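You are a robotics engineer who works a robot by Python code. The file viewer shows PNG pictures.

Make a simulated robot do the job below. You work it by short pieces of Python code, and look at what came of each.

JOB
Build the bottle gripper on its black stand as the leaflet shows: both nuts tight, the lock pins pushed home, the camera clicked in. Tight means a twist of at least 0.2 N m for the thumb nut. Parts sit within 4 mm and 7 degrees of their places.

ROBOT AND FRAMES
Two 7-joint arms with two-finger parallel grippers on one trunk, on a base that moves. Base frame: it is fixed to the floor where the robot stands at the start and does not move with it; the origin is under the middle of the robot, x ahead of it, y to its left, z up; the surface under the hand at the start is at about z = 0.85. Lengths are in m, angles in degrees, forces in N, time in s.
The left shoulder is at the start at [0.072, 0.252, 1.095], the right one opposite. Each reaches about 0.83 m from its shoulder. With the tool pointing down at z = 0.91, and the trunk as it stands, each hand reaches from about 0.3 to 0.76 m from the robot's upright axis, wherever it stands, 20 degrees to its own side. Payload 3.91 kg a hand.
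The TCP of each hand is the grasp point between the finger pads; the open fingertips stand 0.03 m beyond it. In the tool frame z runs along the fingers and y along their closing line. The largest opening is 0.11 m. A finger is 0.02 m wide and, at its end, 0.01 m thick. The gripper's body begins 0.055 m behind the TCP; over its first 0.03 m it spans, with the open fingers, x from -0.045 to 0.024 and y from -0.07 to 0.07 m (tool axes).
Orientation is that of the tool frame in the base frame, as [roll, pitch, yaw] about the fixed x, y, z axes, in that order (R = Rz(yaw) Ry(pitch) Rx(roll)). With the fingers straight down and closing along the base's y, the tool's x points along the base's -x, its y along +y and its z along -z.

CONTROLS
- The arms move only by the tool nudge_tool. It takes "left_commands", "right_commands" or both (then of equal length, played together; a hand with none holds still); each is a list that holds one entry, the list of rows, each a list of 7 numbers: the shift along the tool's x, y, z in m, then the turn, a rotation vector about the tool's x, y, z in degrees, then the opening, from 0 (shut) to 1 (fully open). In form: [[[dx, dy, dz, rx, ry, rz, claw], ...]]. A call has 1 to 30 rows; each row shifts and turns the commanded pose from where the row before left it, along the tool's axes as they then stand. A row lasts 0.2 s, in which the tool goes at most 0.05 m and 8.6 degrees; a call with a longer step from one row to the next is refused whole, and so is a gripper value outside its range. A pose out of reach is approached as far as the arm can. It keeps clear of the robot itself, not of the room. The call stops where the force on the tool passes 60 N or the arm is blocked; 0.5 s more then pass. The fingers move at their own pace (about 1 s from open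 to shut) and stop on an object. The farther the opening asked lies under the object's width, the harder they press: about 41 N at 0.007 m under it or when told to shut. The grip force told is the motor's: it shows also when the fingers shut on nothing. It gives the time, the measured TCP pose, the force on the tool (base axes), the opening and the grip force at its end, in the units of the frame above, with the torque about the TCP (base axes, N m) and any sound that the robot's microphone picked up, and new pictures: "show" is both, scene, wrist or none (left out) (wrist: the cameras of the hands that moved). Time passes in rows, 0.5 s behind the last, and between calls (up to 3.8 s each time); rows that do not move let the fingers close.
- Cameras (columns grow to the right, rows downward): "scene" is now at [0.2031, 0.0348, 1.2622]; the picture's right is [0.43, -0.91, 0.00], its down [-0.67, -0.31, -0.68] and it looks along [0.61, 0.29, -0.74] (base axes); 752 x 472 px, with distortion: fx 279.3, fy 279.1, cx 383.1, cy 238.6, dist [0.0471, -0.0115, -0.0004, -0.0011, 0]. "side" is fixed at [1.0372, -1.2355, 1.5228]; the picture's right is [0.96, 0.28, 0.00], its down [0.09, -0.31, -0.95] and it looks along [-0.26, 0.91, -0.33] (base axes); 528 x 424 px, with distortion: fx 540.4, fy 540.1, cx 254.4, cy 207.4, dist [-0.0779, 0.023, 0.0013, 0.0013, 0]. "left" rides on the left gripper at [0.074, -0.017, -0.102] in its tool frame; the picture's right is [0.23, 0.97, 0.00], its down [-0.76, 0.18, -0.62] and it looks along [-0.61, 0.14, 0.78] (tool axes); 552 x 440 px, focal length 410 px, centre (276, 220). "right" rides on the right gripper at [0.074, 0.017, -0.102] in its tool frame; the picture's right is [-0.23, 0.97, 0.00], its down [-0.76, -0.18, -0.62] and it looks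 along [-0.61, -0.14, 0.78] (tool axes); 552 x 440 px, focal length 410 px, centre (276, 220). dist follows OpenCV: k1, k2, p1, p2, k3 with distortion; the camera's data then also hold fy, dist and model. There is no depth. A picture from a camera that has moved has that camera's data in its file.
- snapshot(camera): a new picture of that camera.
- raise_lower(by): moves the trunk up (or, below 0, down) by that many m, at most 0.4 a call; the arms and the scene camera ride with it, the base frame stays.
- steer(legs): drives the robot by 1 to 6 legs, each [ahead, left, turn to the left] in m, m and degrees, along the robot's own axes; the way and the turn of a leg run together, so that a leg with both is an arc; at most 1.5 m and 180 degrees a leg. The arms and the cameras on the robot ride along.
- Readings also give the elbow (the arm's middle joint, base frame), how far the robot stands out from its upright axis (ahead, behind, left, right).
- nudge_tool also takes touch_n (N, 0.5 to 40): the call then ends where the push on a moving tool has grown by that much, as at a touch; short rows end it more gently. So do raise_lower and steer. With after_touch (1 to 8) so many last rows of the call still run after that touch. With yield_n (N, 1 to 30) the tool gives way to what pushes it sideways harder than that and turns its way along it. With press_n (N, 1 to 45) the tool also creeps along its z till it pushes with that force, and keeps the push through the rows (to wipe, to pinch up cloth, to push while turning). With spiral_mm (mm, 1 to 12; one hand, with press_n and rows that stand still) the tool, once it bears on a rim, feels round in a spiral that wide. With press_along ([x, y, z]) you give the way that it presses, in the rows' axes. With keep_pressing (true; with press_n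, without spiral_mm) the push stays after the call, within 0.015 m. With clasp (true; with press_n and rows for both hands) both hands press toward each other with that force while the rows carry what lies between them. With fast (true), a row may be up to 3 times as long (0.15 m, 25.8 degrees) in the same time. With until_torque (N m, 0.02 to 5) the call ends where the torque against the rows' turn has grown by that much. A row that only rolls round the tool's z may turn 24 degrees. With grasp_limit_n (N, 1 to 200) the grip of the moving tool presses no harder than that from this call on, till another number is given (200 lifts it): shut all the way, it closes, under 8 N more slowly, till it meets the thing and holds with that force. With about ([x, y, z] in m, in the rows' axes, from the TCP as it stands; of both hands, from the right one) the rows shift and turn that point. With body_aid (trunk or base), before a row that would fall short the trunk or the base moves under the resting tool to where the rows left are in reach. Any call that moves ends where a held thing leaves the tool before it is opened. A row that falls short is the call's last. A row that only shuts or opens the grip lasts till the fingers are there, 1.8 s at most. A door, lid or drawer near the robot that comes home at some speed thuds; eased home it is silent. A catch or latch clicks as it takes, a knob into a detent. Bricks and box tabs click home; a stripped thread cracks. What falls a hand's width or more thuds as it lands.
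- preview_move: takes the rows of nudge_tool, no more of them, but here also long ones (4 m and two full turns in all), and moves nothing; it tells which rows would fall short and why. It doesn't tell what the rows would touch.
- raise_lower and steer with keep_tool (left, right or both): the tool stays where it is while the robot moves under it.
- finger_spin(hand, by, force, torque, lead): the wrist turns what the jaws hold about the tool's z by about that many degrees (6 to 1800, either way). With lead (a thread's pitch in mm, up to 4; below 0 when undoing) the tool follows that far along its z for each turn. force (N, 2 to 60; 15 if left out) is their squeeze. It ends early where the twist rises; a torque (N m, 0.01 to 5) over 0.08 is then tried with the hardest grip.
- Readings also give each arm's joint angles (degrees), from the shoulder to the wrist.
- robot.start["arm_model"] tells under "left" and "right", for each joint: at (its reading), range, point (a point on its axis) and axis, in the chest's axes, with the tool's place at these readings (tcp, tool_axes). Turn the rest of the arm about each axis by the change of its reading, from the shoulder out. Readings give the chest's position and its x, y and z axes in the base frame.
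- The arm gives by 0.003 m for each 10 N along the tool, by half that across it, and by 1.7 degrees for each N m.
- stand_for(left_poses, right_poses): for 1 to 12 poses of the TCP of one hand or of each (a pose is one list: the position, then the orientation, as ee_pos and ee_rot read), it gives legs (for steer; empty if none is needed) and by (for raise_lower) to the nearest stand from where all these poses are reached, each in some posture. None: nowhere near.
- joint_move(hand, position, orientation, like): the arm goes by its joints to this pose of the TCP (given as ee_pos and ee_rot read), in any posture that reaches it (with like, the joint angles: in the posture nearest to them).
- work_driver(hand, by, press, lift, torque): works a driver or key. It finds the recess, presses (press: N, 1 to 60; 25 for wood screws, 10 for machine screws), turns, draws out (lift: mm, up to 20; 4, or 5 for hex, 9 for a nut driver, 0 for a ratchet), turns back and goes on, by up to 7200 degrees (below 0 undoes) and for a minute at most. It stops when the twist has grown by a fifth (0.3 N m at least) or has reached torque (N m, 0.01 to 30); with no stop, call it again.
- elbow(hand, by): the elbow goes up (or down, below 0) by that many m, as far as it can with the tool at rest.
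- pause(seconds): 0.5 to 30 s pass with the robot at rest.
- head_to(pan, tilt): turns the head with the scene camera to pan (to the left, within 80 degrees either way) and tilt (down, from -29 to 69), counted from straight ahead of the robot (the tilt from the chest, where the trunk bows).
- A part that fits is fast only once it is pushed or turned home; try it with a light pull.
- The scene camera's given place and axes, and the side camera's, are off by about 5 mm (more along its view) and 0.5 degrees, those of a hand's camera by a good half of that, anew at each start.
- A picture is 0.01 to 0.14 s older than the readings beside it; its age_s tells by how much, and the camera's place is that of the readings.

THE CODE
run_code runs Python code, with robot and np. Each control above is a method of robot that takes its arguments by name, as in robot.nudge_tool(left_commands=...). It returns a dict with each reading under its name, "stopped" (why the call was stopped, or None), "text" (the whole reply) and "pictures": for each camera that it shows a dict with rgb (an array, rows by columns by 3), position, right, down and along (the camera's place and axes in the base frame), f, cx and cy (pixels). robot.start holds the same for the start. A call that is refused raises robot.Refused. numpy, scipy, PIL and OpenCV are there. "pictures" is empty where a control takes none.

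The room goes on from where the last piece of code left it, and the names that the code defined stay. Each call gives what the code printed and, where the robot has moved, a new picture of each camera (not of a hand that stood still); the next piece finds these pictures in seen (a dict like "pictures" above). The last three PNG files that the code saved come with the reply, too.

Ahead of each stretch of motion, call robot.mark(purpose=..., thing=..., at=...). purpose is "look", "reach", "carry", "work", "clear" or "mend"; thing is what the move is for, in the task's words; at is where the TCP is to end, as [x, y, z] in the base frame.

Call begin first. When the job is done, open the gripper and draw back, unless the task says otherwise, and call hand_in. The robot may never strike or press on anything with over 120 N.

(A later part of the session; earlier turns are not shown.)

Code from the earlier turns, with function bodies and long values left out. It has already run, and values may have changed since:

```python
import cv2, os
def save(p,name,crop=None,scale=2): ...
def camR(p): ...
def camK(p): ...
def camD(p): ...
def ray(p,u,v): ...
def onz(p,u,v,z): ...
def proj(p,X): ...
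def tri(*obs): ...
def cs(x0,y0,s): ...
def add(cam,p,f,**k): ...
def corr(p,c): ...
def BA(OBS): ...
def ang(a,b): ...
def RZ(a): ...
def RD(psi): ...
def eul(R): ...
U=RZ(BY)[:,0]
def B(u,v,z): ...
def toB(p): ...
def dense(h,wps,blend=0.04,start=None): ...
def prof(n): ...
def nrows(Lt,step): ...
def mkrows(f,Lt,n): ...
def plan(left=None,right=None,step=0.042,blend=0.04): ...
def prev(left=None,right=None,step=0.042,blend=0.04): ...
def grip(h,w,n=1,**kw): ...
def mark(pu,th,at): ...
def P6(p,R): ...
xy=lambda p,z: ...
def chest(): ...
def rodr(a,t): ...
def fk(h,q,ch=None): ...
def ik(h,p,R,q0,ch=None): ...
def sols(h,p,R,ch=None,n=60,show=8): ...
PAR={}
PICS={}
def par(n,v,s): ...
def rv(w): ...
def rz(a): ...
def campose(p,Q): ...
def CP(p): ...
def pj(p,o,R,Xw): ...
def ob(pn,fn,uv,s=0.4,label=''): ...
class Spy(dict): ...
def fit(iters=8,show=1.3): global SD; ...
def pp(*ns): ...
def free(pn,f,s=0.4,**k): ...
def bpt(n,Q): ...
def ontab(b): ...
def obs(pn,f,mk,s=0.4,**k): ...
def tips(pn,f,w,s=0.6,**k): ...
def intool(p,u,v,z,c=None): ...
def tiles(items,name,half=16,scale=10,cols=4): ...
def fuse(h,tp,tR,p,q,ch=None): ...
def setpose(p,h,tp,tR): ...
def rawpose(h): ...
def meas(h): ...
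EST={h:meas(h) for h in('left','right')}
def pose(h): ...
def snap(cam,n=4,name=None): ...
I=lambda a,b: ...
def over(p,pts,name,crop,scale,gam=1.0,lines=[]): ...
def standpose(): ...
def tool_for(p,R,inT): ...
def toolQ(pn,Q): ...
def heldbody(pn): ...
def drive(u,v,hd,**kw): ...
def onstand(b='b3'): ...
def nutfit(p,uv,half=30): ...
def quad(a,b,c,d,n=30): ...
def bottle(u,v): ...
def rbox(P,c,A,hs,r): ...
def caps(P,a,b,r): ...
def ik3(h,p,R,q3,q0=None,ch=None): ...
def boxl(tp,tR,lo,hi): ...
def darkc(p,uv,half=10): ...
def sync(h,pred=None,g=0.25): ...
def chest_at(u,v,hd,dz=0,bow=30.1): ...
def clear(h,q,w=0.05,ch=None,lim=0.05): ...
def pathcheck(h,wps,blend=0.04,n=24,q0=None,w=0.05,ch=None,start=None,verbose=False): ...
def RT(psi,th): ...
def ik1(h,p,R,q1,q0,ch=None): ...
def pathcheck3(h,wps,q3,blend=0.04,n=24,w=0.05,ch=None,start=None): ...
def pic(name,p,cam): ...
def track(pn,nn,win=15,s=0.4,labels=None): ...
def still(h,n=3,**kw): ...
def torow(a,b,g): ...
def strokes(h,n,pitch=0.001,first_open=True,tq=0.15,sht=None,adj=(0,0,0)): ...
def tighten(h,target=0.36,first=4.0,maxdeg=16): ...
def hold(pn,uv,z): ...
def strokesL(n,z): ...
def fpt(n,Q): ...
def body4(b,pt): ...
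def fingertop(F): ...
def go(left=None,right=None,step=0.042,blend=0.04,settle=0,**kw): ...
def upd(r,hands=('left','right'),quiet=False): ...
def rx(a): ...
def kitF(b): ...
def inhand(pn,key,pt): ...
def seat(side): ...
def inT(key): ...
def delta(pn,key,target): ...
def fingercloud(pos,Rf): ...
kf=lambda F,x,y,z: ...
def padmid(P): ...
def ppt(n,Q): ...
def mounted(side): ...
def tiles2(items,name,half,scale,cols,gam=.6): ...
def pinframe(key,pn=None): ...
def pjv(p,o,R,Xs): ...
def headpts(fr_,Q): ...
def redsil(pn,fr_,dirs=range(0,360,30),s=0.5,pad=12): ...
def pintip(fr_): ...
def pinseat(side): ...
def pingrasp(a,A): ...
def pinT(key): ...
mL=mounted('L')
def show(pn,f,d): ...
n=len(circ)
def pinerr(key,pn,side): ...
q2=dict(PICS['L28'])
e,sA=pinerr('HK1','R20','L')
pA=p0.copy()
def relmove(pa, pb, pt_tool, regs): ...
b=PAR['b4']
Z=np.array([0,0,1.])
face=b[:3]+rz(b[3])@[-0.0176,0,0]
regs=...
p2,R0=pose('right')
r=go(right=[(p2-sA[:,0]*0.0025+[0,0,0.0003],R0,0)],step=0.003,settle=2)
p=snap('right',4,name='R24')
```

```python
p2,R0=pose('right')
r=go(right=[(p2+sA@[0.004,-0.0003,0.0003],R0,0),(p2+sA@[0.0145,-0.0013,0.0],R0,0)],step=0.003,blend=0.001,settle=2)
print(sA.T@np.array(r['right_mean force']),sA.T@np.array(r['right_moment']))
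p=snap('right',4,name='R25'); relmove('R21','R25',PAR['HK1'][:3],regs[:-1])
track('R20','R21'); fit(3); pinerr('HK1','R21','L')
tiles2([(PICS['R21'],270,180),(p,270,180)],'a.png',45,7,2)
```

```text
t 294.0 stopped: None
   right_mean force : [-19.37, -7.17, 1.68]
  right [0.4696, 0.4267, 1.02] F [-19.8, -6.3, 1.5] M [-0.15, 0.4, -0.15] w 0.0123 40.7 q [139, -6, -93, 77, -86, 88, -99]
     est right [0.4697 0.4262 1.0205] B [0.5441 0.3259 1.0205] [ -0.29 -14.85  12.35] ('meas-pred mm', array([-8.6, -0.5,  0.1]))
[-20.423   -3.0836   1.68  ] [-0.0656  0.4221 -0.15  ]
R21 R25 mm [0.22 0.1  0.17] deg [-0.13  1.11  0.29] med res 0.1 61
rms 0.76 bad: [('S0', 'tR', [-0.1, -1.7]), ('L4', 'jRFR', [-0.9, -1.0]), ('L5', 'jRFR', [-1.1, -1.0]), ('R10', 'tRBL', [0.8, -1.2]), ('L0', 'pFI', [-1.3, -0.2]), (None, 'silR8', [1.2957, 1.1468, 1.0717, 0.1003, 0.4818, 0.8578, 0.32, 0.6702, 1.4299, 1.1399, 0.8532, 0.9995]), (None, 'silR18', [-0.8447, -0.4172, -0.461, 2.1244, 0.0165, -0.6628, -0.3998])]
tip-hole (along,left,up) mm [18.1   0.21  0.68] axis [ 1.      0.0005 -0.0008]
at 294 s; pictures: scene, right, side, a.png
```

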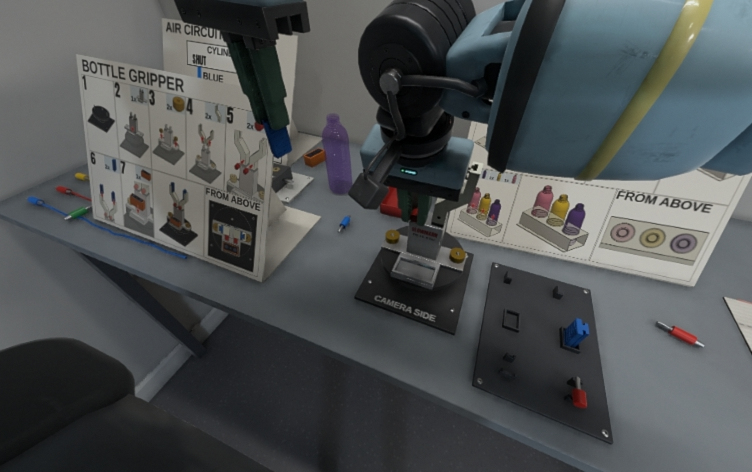

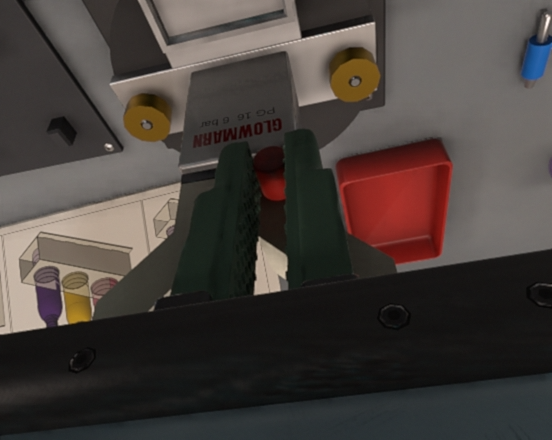

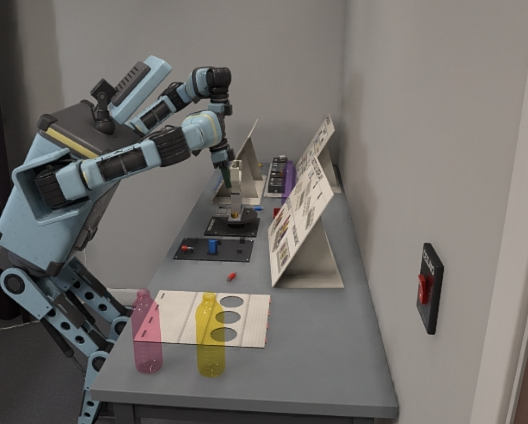

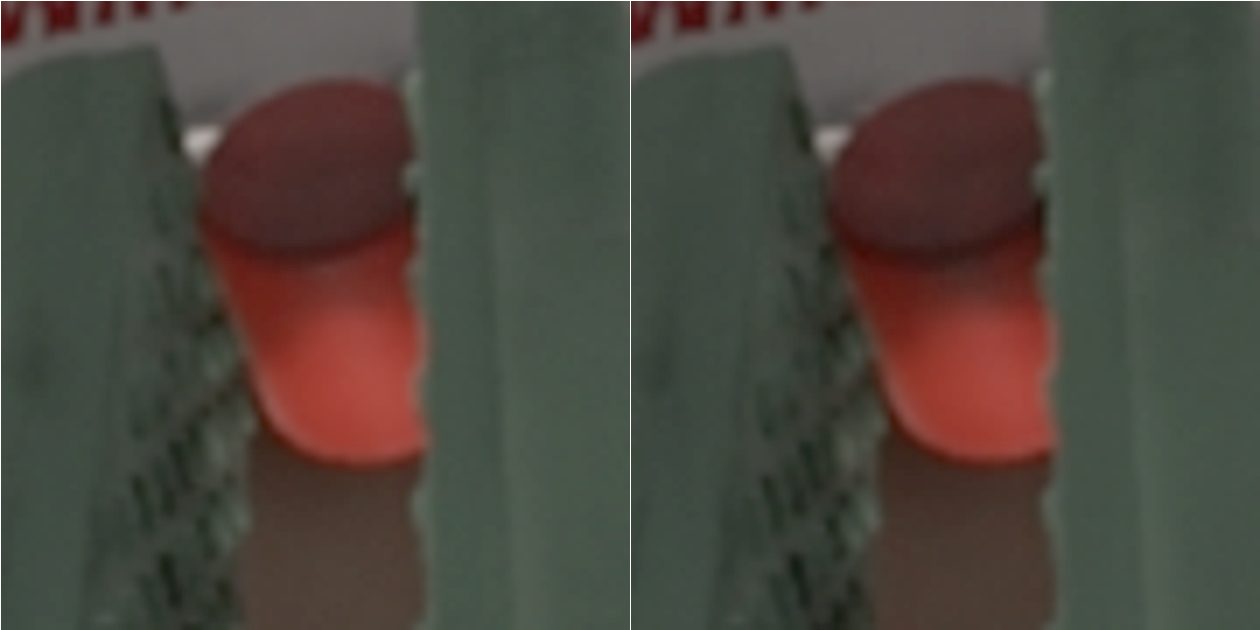

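```python
pc=p2+sA@[0.0145,-0.0013,0.0]; EST['right']=(pc,R0)
r=go(right=[(p2+sA@[0.0005,-0.0003,0.0003],R0,0)],step=0.004,settle=2,touch_n=28)
print(sA.T@np.array(r['right_ft_force']),sA.T@np.array(r['right_moment']))
p=snap('right',4,name='R26'); relmove('R21','R26',PAR['HK1'][:3],regs[:-1])
```

```text
t 295.8 stopped: None
   right_mean force : [0.12, -1.12, 0.14]
  right [0.4658, 0.4259, 1.0201] F [0.6, -0.5, -0.2] M [0.01, 0.0, -0.03] w 0.0123 40.6 q [139, -5, -93, 79, -87, 88, -96]
     est right [0.4646 0.4248 1.0206] B [0.5388 0.3255 1.0206] [ -0.13 -16.    11.91] ('meas-pred mm', array([ 1.9,  0.4, -0.3]))
[ 0.4859 -0.6115 -0.2   ] [ 0.0098 -0.002  -0.03  ]
R21 R26 mm [-2.64  0.08  0.12] deg [0.03 0.09 0.04] med res 0.08 61
at 296 s; pictures: scene, right, side
```

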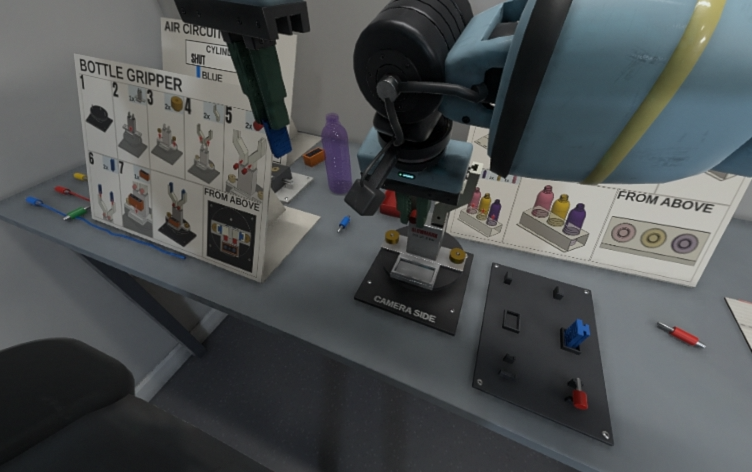

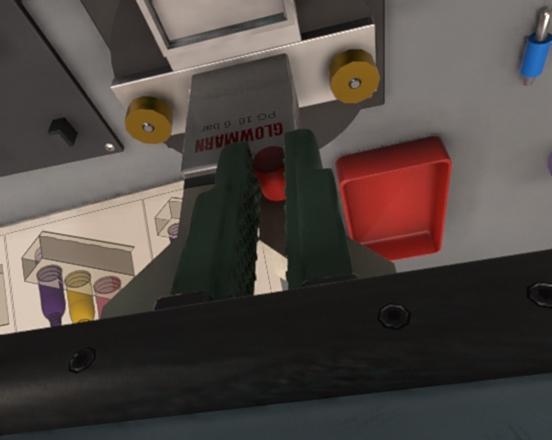

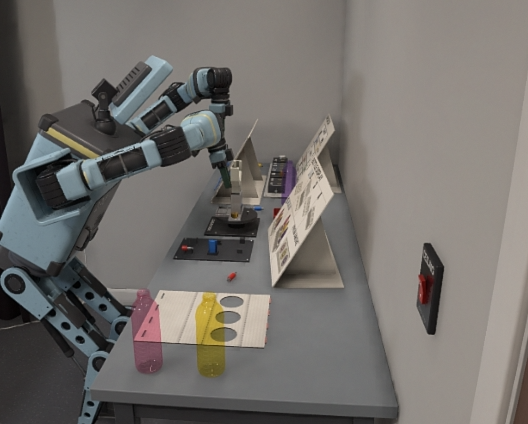

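```python
pB,R0=pose('right')
mark('mend','lock pin (left finger)',pB-sA[:,0]*0.022)
r=go(right=[(pB-sA[:,0]*0.022,R0,0)],step=0.008,settle=2)
snap('right',4,name='R27'); track('R20','R27'); fit(3); e,sA=pinerr('HK1','R27','L')
q2['rgb']=snap('left',4)['rgb']; over(q2,[pintip(pinframe('HK1','R27'))(PAR),mL('hB')(PAR)],'a.png',(0,70,90,160),10,0.7)
```

```text
t 297.1 stopped: None
   right_mean force : [-0.32, 0.08, 0.49]
  right [0.4418, 0.4206, 1.0202] F [0.5, 0.6, -0.2] M [0.02, -0.02, 0.03] w 0.0123 40.8 q [140, -4, -93, 84, -86, 87, -92]
     est right [0.4429 0.4204 1.0204] B [0.5167 0.3255 1.0204] [ -0.13 -15.99  11.94] ('meas-pred mm', array([-0.7,  0.3, -0.7]))
rms 0.76 bad: [('S0', 'tR', [-0.1, -1.7]), ('L4', 'jRFR', [-0.9, -1.0]), ('L5', 'jRFR', [-1.1, -1.0]), ('R10', 'tRBL', [0.8, -1.2]), ('L0', 'pFI', [-1.3, -0.2]), (None, 'silR8', [1.2974, 1.1488, 1.0738, 0.1018, 0.4814, 0.8556, 0.3163, 0.6661, 1.4269, 1.1387, 0.8531, 1.0006]), (None, 'silR18', [-0.8417, -0.4193, -0.4679, 2.116, 0.0079, -0.6693, -0.4015])]
tip-hole (along,left,up) mm [-8.17  0.07  0.6 ] axis [ 1.      0.0022 -0.0028]
at 297 s; pictures: scene, right, side, a.png
```

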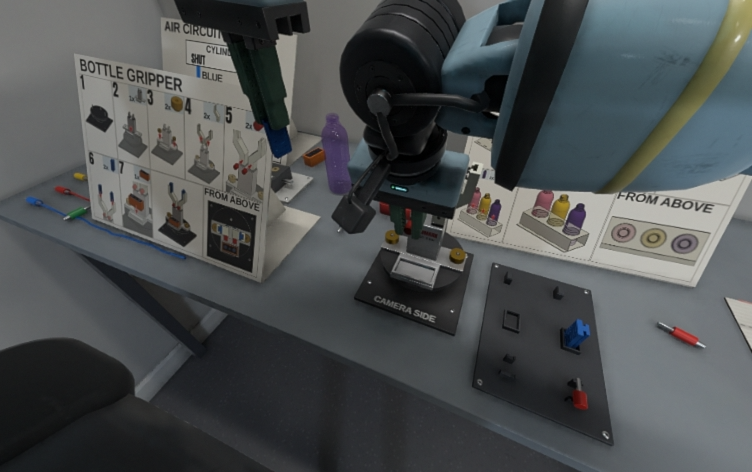

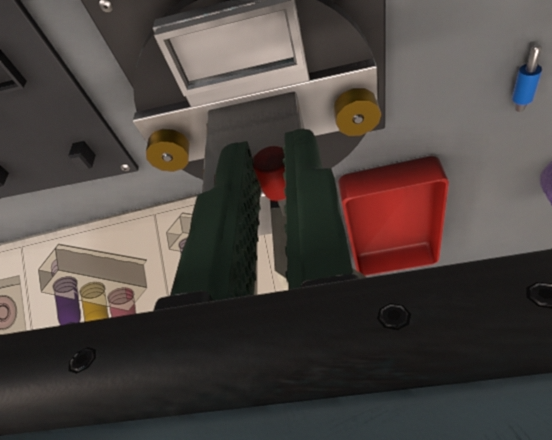

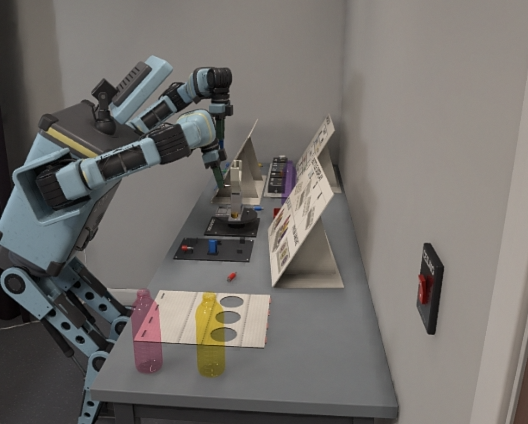

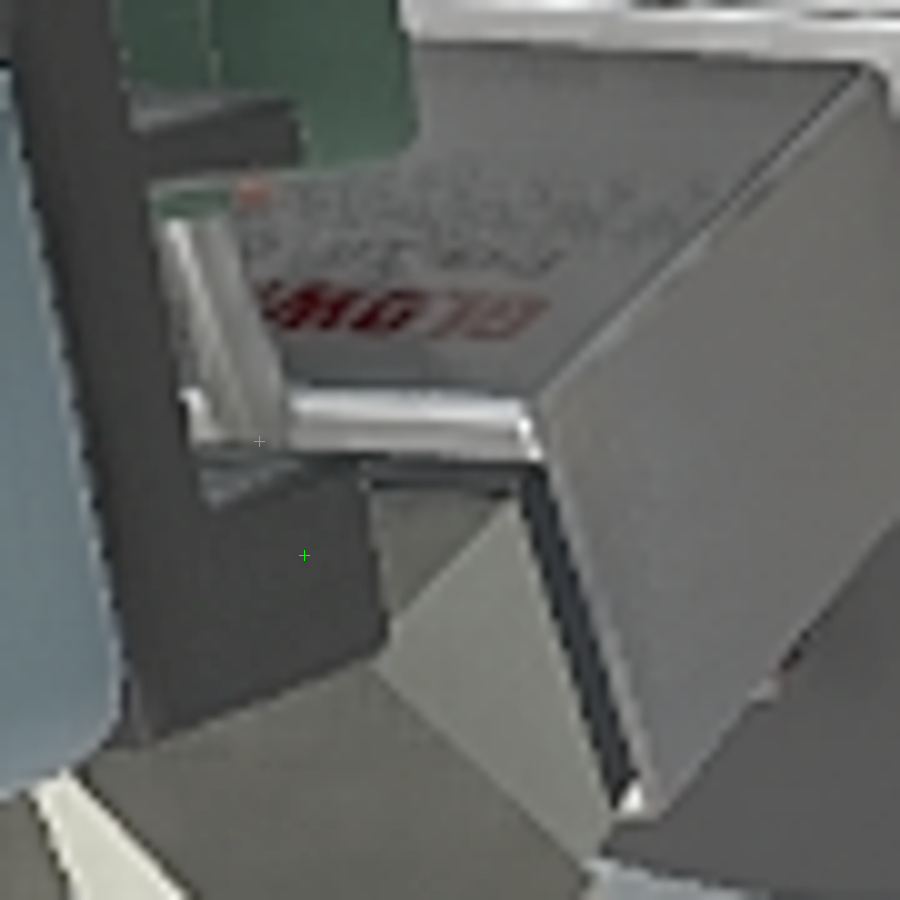

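```python
pC,R0=pose('right')
mark('work','lock pin (left finger)',pC+sA[:,0]*0.0265)
r=go(right=[(pC+sA[:,0]*0.0255,R0,0)],step=0.0025,touch_n=2.5)
print(sA.T@np.array(r['right_ft_force']))
p=snap('right',4,name='R28'); track('R21','R28'); fit(2); pinerr('HK1','R28','L')
try: relmove('R21','R28',PAR['HK1'][:3],regs[:-1])
except Exception as ex: print(ex)
```

```text
t 300.1 stopped: None
  right [0.4681, 0.4245, 1.0207] F [-1.5, 0.2, 0.2] M [0.02, 0.04, 0.02] w 0.0123 40.8 q [139, -5, -93, 79, -86, 87, -97]
     est right [0.468  0.4254 1.0204] B [0.5422 0.3255 1.0204] [ -0.13 -15.96  11.95] ('meas-pred mm', array([ 0.5, -0.7, -0. ]))
[-1.4281  0.5007  0.2   ]
rms 0.76 bad: [('S0', 'tR', [-0.1, -1.7]), ('L4', 'jRFR', [-0.9, -1.0]), ('L5', 'jRFR', [-1.1, -1.0]), ('R10', 'tRBL', [0.8, -1.2]), ('L0', 'pFI', [-1.3, -0.2]), (None, 'silR8', [1.2899, 1.1393, 1.0659, 0.0971, 0.4804, 0.8591, 0.3229, 0.6741, 1.435, 1.1444, 0.8539, 0.997]), (None, 'silR18', [-0.8423, -0.4189, -0.466, 2.1166, 0.0084, -0.6685, -0.4015])]
tip-hole (along,left,up) mm [18.24 -0.14  1.02] axis [ 1.      0.0027 -0.004 ]
R21 R28 mm [ 0.09 -0.33  0.19] deg [0.03 0.08 0.12] med res 0.07 61
at 300 s; pictures: scene, right, side
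```

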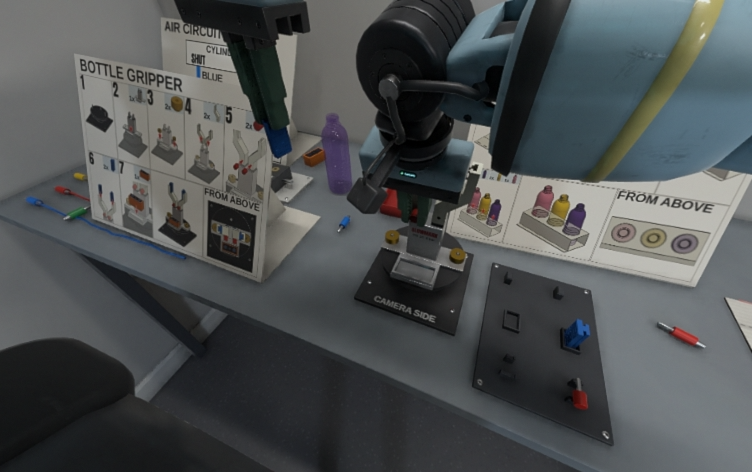

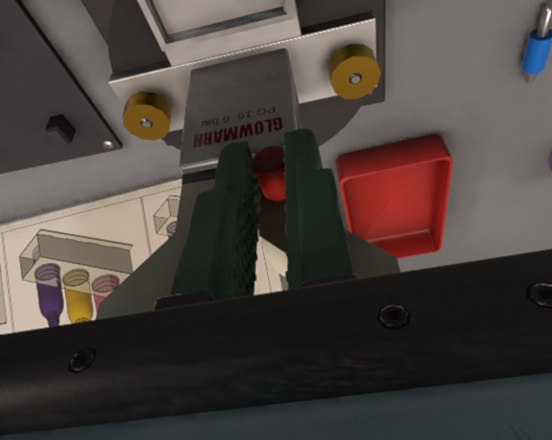

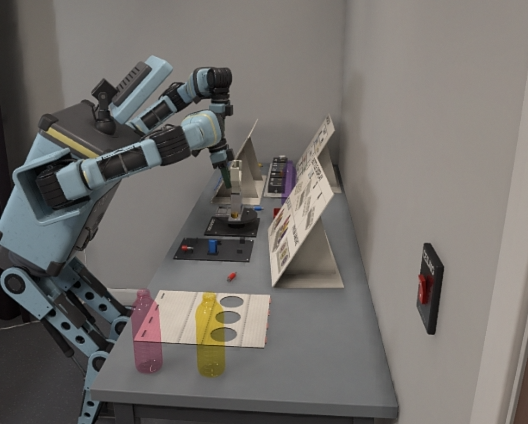

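```python
pD,R0=pose('right')
r=go(right=[(pD+sA@[0.0065,-0.0006,0],R0,0)],step=0.003,settle=2); print(sA.T@np.array(r['right_mean force']))
EST['right']=(pD+sA@[0.0065,-0.0006,0],R0)
r=go(right=[(pD+sA@[-0.0035,0,0],R0,0)],step=0.004,settle=4); print(sA.T@np.array(r['right_mean force']))
EST['right']=(pD+sA@[-0.0035,0,0],R0)
p=snap('right',4,name='R29'); relmove('R28','R29',PAR['HK1'][:3],regs[:-1])
```

```text
t 301.4 stopped: None
   right_mean force : [-12.89, -5.88, -0.23]
  right [0.4684, 0.4249, 1.0211] F [-13.2, -6.3, -0.6] M [-0.12, 0.31, -0.1] w 0.0123 40.9 q [139, -6, -93, 77, -85, 87, -98]
     est right [0.4739 0.4261 1.0204] B [0.5482 0.325  1.0204] [ -0.15 -15.88  11.97] ('meas-pred mm', array([-5.4, -0.6,  0.1]))
[-13.816   -3.1377  -0.23  ]
t 303.1 stopped: None
   right_mean force : [1.12, -2.05, 0.36]
  right [0.4655, 0.4248, 1.0198] F [2.2, -0.9, 0.0] M [-0.05, -0.03, -0.08] w 0.0123 40.6 q [140, -5, -93, 79, -86, 87, -96]
     est right [0.4646 0.4247 1.0204] B [0.5388 0.3254 1.0204] [ -0.15 -15.96  11.94] ('meas-pred mm', array([ 0.4,  0.1, -0.2]))
[ 0.68   -2.2348  0.36  ]
R28 R29 mm [-3.43  0.45 -0.21] deg [-0.08 -0.03 -0.17] med res 0.08 61
at 303 s; pictures: scene, right, side
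```

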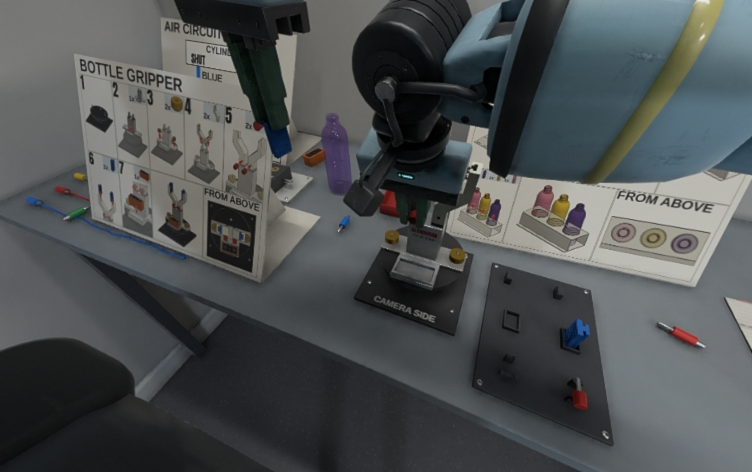

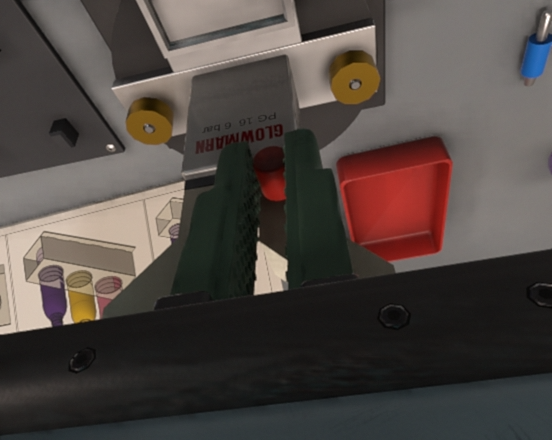

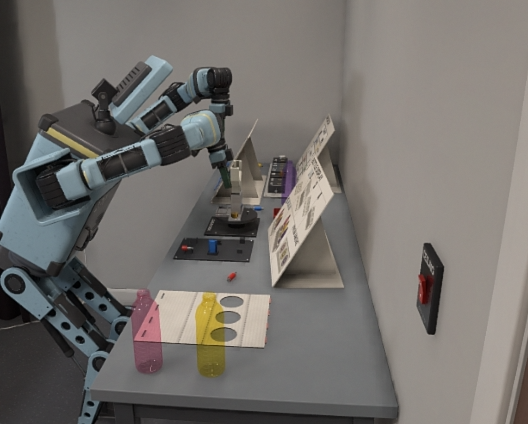

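```python
mark('mend','lock pin (left finger)',pC)
r=go(right=[(pC,R0,0)],step=0.010)
snap('right',4,name='R30'); track('R27','R30'); fit(2); e,sA=pinerr('HK1','R30','L'); d=sA.T@(-e)
corr=sA@[0,0.0001-d[1],0.0007-d[2]]*0.5
mark('work','lock pin (left finger)',pD)
p3,R0=pose('right')
r=go(right=[(p3+corr+sA[:,0]*0.004,R0,0),(p3+corr+sA[:,0]*0.0255,R0,0)],step=0.003,blend=0.001,touch_n=4)
if not r['stopped']:
    pD,R0=pose('right')
    r=go(right=[(pD+sA@[0.0065,-0.0006,0],R0,0)],step=0.003,settle=2); print(sA.T@np.array(r['right_mean force']))
    EST['right']=(pD+sA@[0.0065,-0.0006,0],R0)
    r=go(right=[(pD+sA@[-0.0015,-0.0003,0],R0,0)],step=0.002,settle=4); print(sA.T@np.array(r['right_mean force']))
    EST['right']=(pD+sA@[-0.0015,-0.0003,0],R0)
p=snap('right',4,name='R31'); relmove('R28','R31',PAR['HK1'][:3],regs[:-1])
```

```text
t 304.3 stopped: None
  right [0.4425, 0.4192, 1.0194] F [-0.2, -0.3, 0.0] M [0.02, -0.04, 0.01] w 0.0123 40.8 q [140, -4, -93, 84, -86, 87, -92]
     est right [0.4429 0.4204 1.0203] B [0.5167 0.3255 1.0203] [ -0.13 -15.95  11.97] ('meas-pred mm', array([ 0.3, -0.1, -0.7]))
rms 0.76 bad: [('S0', 'tR', [-0.1, -1.7]), ('L4', 'jRFR', [-0.9, -1.0]), ('L5', 'jRFR', [-1.1, -1.0]), ('R10', 'tRBL', [0.8, -1.2]), ('L0', 'pFI', [-1.3, -0.2]), (None, 'silR8', [1.2833, 1.1312, 1.0591, 0.0931, 0.4797, 0.8623, 0.3287, 0.681, 1.4419, 1.1491, 0.8545, 0.9938]), (None, 'silR18', [-0.8438, -0.4186, -0.4634, 2.1184, 0.01, -0.6671, -0.4015])]
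tip-hole (along,left,up) mm [-7.44  0.67  0.4 ] axis [ 1.      0.0031 -0.0036]
t 306.9 stopped: None
  right [0.4687, 0.4264, 1.0204] F [0.1, -1.6, 0.6] M [-0.05, 0.04, -0.01] w 0.0123 41.0 q [139, -5, -93, 79, -86, 87, -97]
     est right [0.4681 0.4256 1.0203] B [0.5424 0.3256 1.0203] [ -0.16 -15.94  11.99] ('meas-pred mm', array([ 0.5,  1.1, -0.5]))
t 308.2 stopped: None
   right_mean force : [-11.16, -3.29, -0.46]
  right [0.4686, 0.4266, 1.0215] F [-10.9, -2.6, -1.3] M [-0.07, 0.21, -0.04] w 0.0123 41.3 q [139, -5, -93, 78, -86, 87, -98]
     est right [0.474  0.4263 1.0203] B [0.5484 0.3251 1.0203] [ -0.16 -15.87  12.01] ('meas-pred mm', array([-5.5, -0.5,  0.2]))
[-11.5957  -0.9542  -0.46  ]
t 310.7 stopped: None
   right_mean force : [0.46, 0.02, -0.08]
  right [0.4675, 0.4256, 1.0199] F [0.6, -0.1, -0.3] M [-0.01, -0.03, -0.03] w 0.0123 41.2 q [139, -5, -93, 79, -86, 87, -97]
     est right [0.4669 0.4251 1.0202] B [0.5411 0.3253 1.0202] [ -0.16 -15.95  11.99] ('meas-pred mm', array([ 0.7,  0.3, -0.4]))
[ 0.4545 -0.0739 -0.08  ]
R28 R31 mm [-1.7   0.4  -0.03] deg [-0.03 -0.02 -0.07] med res 0.07 61
at 311 s; pictures: scene, side
```

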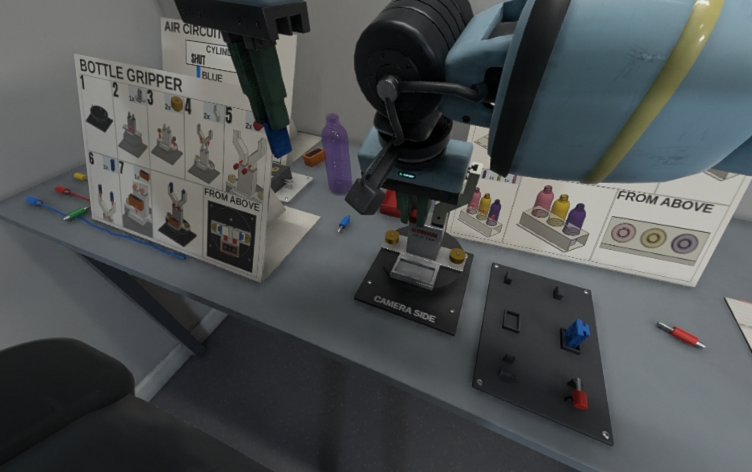

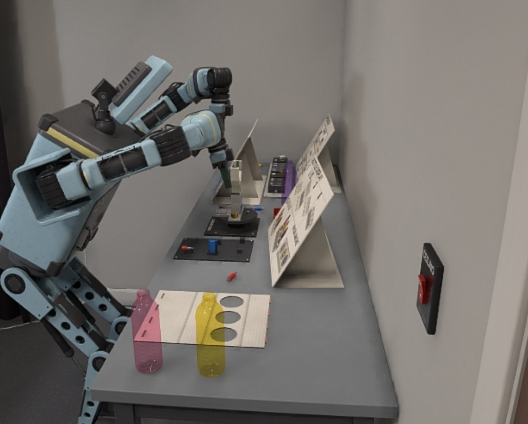

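```python
mark('work','lock pin (left finger)',pD)
r=go(right=[(pD+sA@[0.0018,-0.0003,0],R0,0)],step=0.002,settle=2); print(sA.T@np.array(r['right_mean force']))
p=snap('right',4,name='R32'); relmove('R28','R32',PAR['HK1'][:3],regs[:-1])
mark('clear','lock pin (left finger)',pD-sA[:,0]*0.03)
grip('right',0.0225)
r=go(right=[(pD-sA[:,0]*0.032,R0,0.0255)],step=0.02)
snap('right',4,name='R33'); q2['rgb']=snap('left',6)['rgb']
sa,sA=pinseat('L'); hp=headpts(lambda Q:(sa,sA),{'KM':[0.007,0.016,0.018]})
over(q2,[],'a.png',(0,70,90,160),10,0.7,lines=[hp[:n],hp[n:]])
track('R27','R33'); fit(2); over(PICS['R33'],[],'b.png',(225,160,325,260),9,0.7,lines=[hp[:n],hp[n:]])
```

```text
t 311.6 stopped: None
   right_mean force : [-1.99, -0.71, -0.23]
  right [0.4689, 0.4251, 1.0194] F [-2.5, -0.2, 0.6] M [-0.02, 0.09, -0.02] w 0.0123 41.3 q [139, -5, -93, 78, -86, 87, -97]
     est right [0.4697 0.4255 1.0202] B [0.544  0.3252 1.0202] [ -0.16 -15.91  11.99] ('meas-pred mm', array([-0.9, -0.6, -0.5]))
[-2.0927 -0.2909 -0.23  ]
R28 R32 mm [0.07 0.37 0.15] deg [-0.01  0.1   0.01] med res 0.07 61
t 312.6 stopped: None
   right_mean force : [-1.78, -0.84, -0.22]
  right [0.4694, 0.4261, 1.0198] F [-0.6, 0.3, -0.3] M [-0.02, -0.02, -0.01] w 0.0233 0.0 q [139, -5, -93, 78, -86, 87, -97]
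t 313.5 stopped: None
  right [0.4372, 0.419, 1.02] F [-0.3, -0.2, 0.3] M [-0.02, 0.03, -0.01] w 0.0262 0.0 q [140, -4, -92, 86, -86, 88, -91]
     est right [0.4371 0.4189 1.0202] B [0.5107 0.3252 1.0202] [ -0.15 -15.94  12.01] ('meas-pred mm', array([ 1.4, -0.6, -0.5]))
rms 0.75 bad: [('S0', 'tR', [-0.1, -1.7]), ('L4', 'jRFR', [-0.9, -1.0]), ('L5', 'jRFR', [-1.1, -1.0]), ('R10', 'tRBL', [0.8, -1.2]), ('L0', 'pFI', [-1.3, -0.2]), (None, 'silR8', [1.2849, 1.1326, 1.0595, 0.0924, 0.479, 0.8611, 0.3275, 0.6804, 1.4416, 1.1492, 0.8559, 0.9954]), (None, 'silR18', [-0.8452, -0.4184, -0.4615, 2.1217, 0.0127, -0.6657, -0.4021])]
at 313 s; pictures: scene, right, side, a.png, b.png
```

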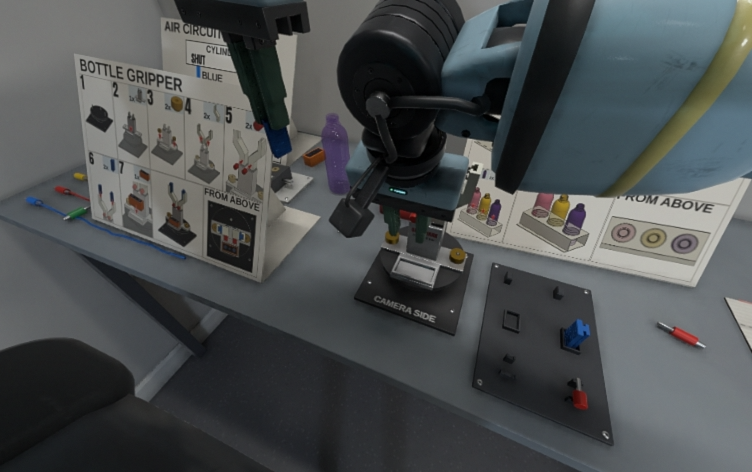

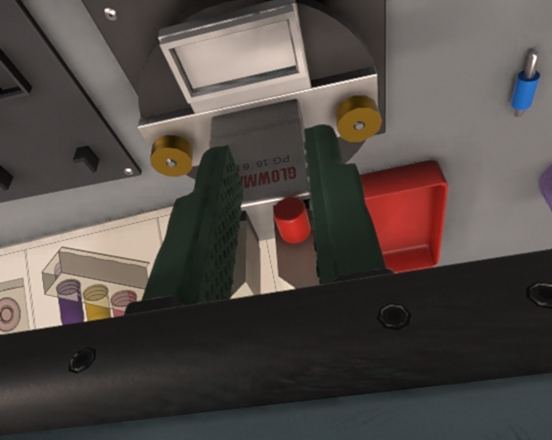

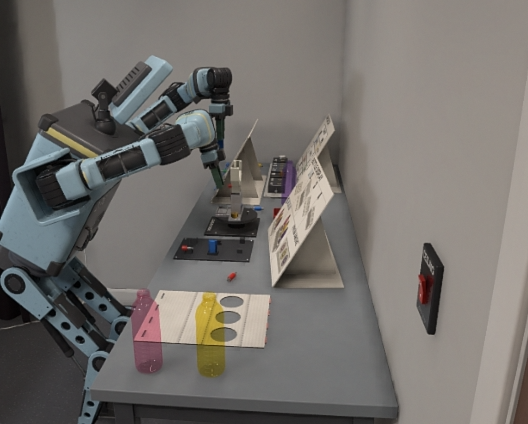

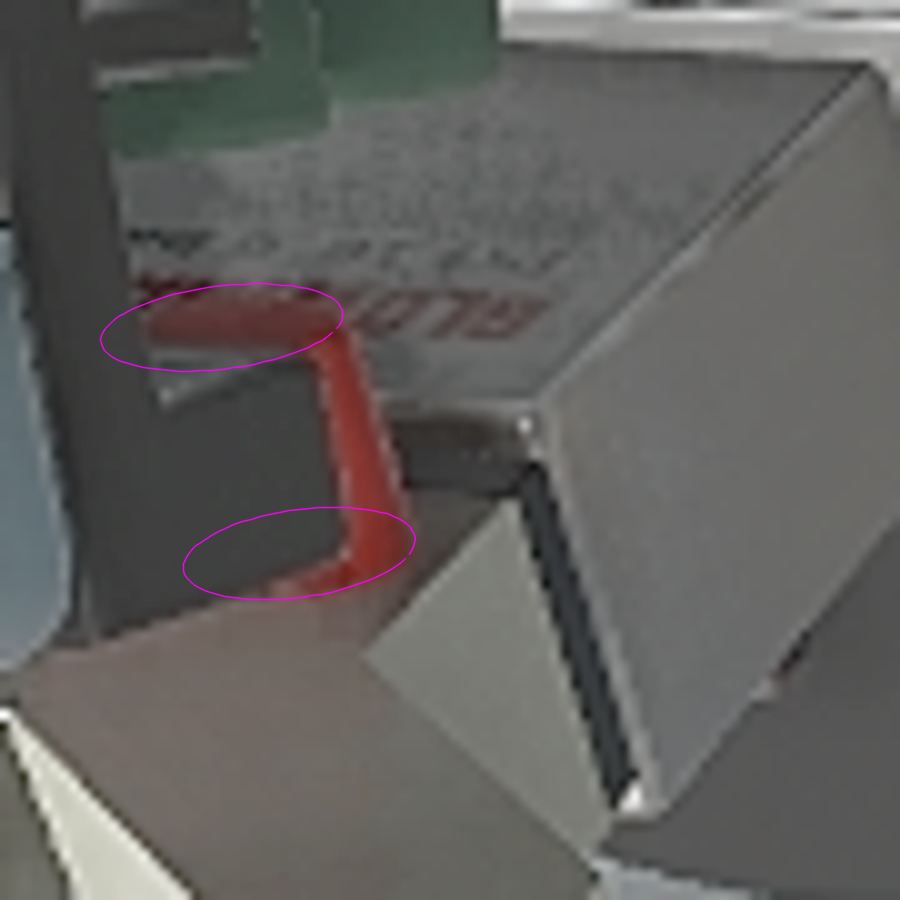

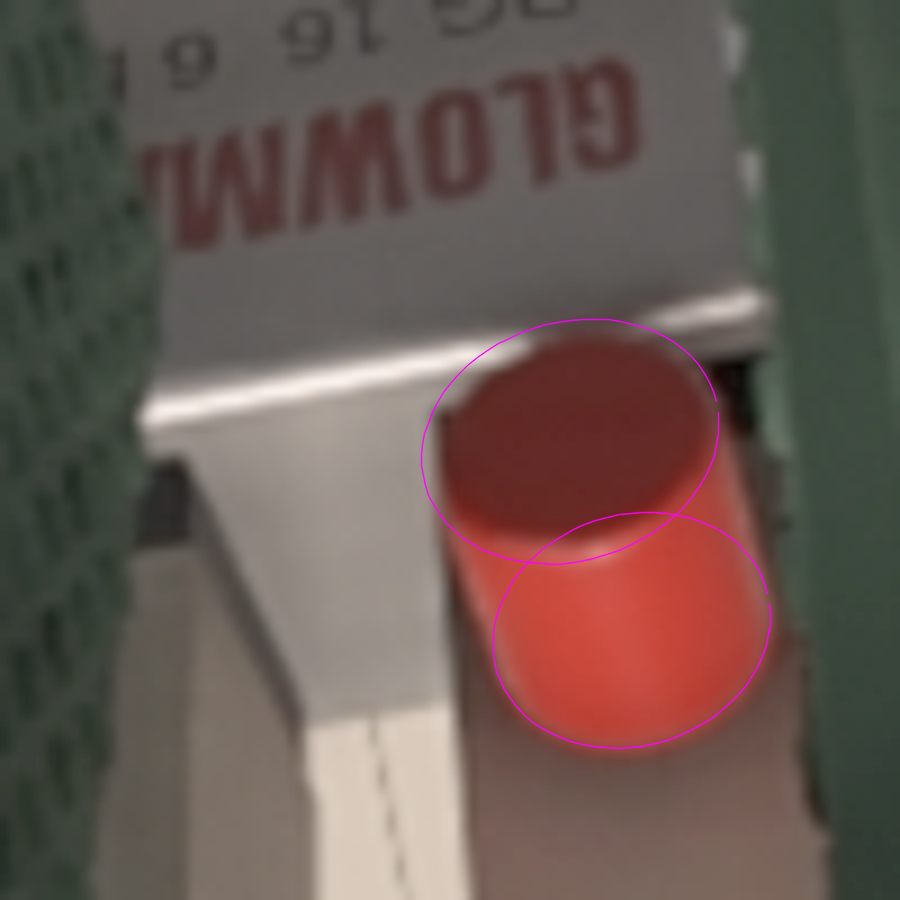

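```python
a,A=pinframe('K2')(PAR); gp,gR=pingrasp(a,rz(11.5)); p0,R0=pose('right'); pre=gp-gR[:,2]*0.03
wp=[(B(0.475,0.30,1.02),R0,0.0255),(B(0.42,0.12,0.98),gR,0.0255),(pre-gR[:,2]*0.025,gR,0.0255),(pre,gR,0.0255)]
prev(right=wp)
mark('reach','lock pin (right finger)',gp)
r=go(right=wp,step=0.04,settle=1)
p=snap('right',4,name='R34'); hp=headpts(pinframe('K2'),PAR)
ks=[k for k in ['kFL','kFR','kBL','kBR'] if k in PAR]
over(p,[PAR[k] for k in ks]+[pintip(pinframe('K2'))(PAR)],'a.png',(120,30,360,270),4.5,0.8,lines=[hp[:n],hp[n:]]); show('R34',cs(120,30,4.5),{k:PAR[k] for k in ks})
```

```text
preview 10 every row is in reach
t 316.1 stopped: None
  right [0.3993, 0.1529, 0.9277] F [-0.5, -0.5, 0.3] M [0.02, 0.0, 0.01] w 0.0262 0.1 q [135, 42, -101, 140, -100, 83, -81]
     est right [0.4    0.1516 0.9273] B [0.422  0.0703 0.9273] [  0.03 -15.98  11.52] ('meas-pred mm', array([-0.8,  0.8, -0.2]))
R34 {'kFL': (1928, -86), 'kFR': (307, 280), 'kBL': (1547, 1091), 'kBR': (750, 1206)}
at 316 s; pictures: scene, right, side, a.png
```

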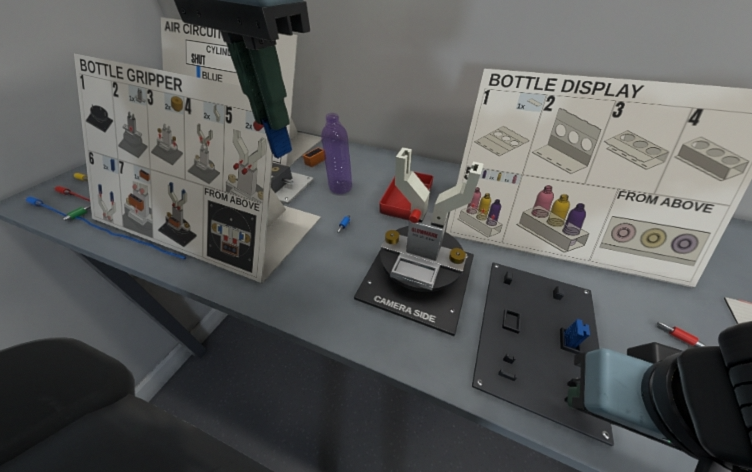

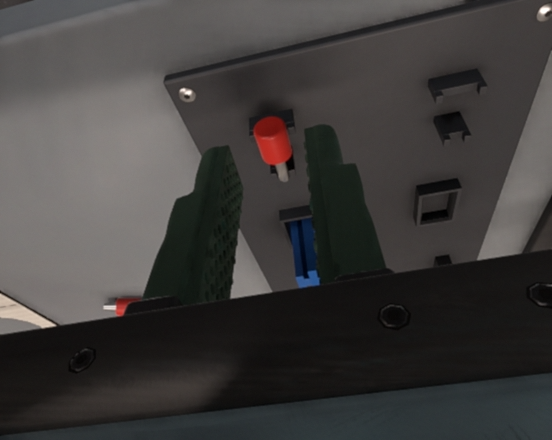

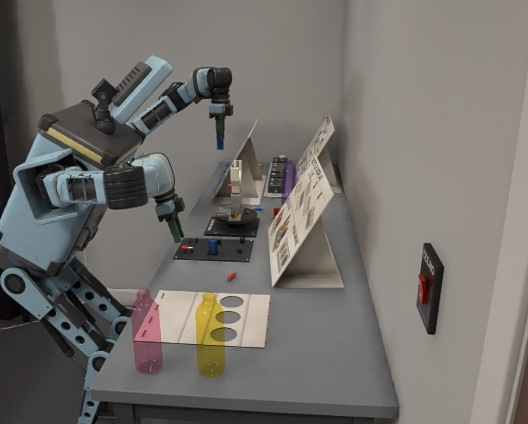

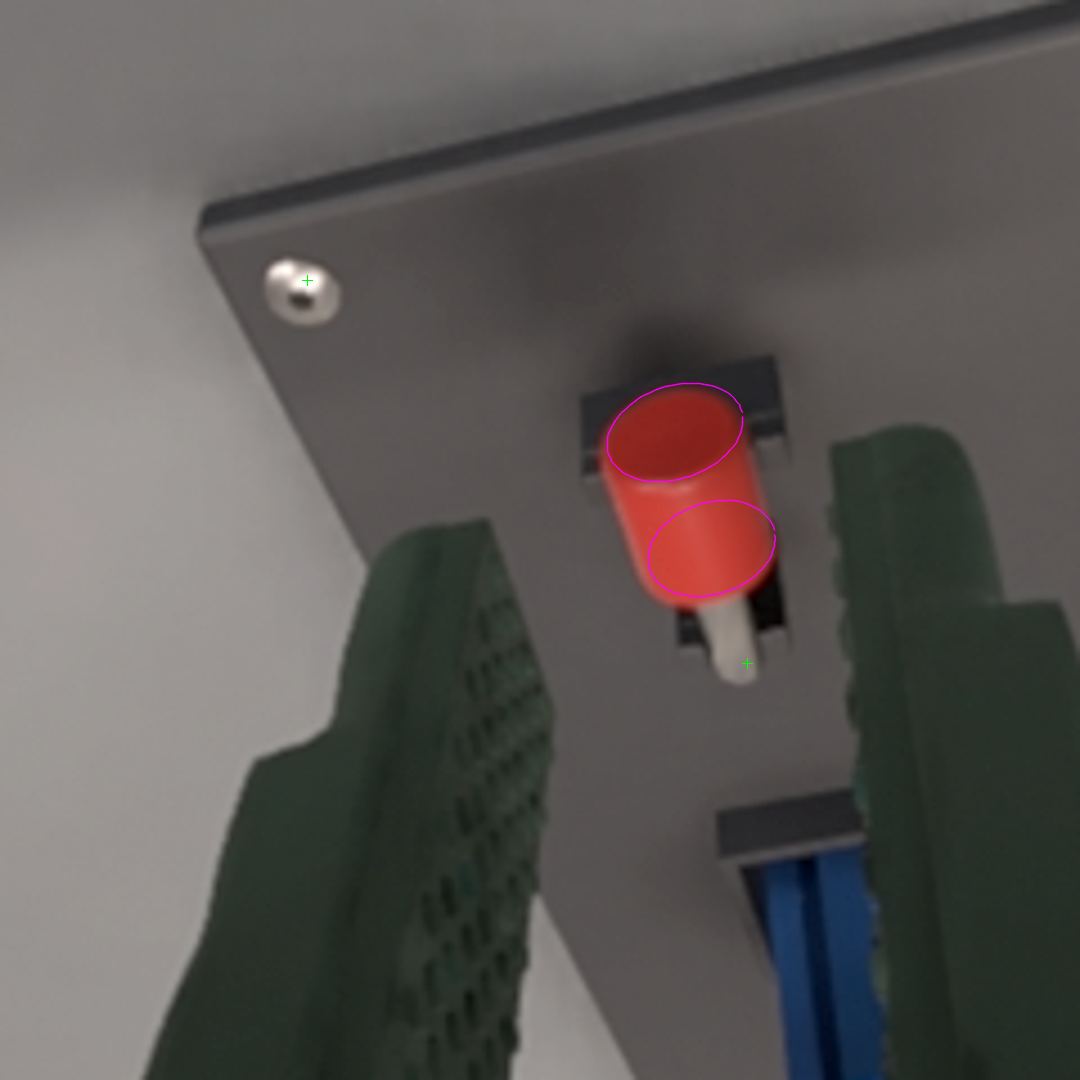

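```python
import io,contextlib
def qfit(k=4):
    with contextlib.redirect_stdout(io.StringIO()) as s_: fit(k)
    t=s_.getvalue(); print(t[:9],t[t.find('silR18')+70:])
f=cs(120,30,4.5); redsil('R34',pinframe('K2')); ob('R34',pintip(pinframe('K2')),f(738,668),0.6,'K2tip'); free('R34',f,0.4,kFR=(302,295))
qfit(); tp,tR=toolQ('R34',PAR); a,A=pinframe('K2')(PAR); g2,_=pingrasp(a,rz(11.5)); print(PAR['K2'],tR.T@(g2-tp))
p0,R0=pose('right'); tgt=p0+(g2-tp)+R0[:,2]*0.0007
r=go(right=[(tgt,gR,0.0255)],step=0.012,touch_n=6)
r=grip('right',0.0)
p=snap('right',4,name='R35'); tiles2([(PICS['R18'],270,180),(p,270,180)],'a.png',50,6,2); save(p,'b.png',(120,30,360,270),4.5)
```

```text
rms 0.75  

[ 0.429   0.1571  0.8732 11.0169  0.6326] [-0.0014 -0.0017  0.0295]
t 317.8 stopped: None
  right [0.408, 0.1525, 0.8979] F [0.3, 0.0, -0.3] M [-0.01, 0.0, 0.0] w 0.0262 0.0 q [132, 41, -105, 138, -105, 81, -82]
     est right [0.4095 0.1521 0.8985] B [0.4314 0.0689 0.8985] [  0.02 -15.98  11.52] ('meas-pred mm', array([-0.9,  0.6, -0.1]))
t 318.3 stopped: None
   right_mean force : [-0.42, 0.67, 0.77]
  right [0.4079, 0.1526, 0.8982] F [0.8, 0.7, 1.3] M [0.06, 0.0, 0.03] w 0.0119 41.1 q [132, 41, -104, 138, -105, 81, -81]
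at 318 s; pictures: scene, right, side, a.png, b.png
```

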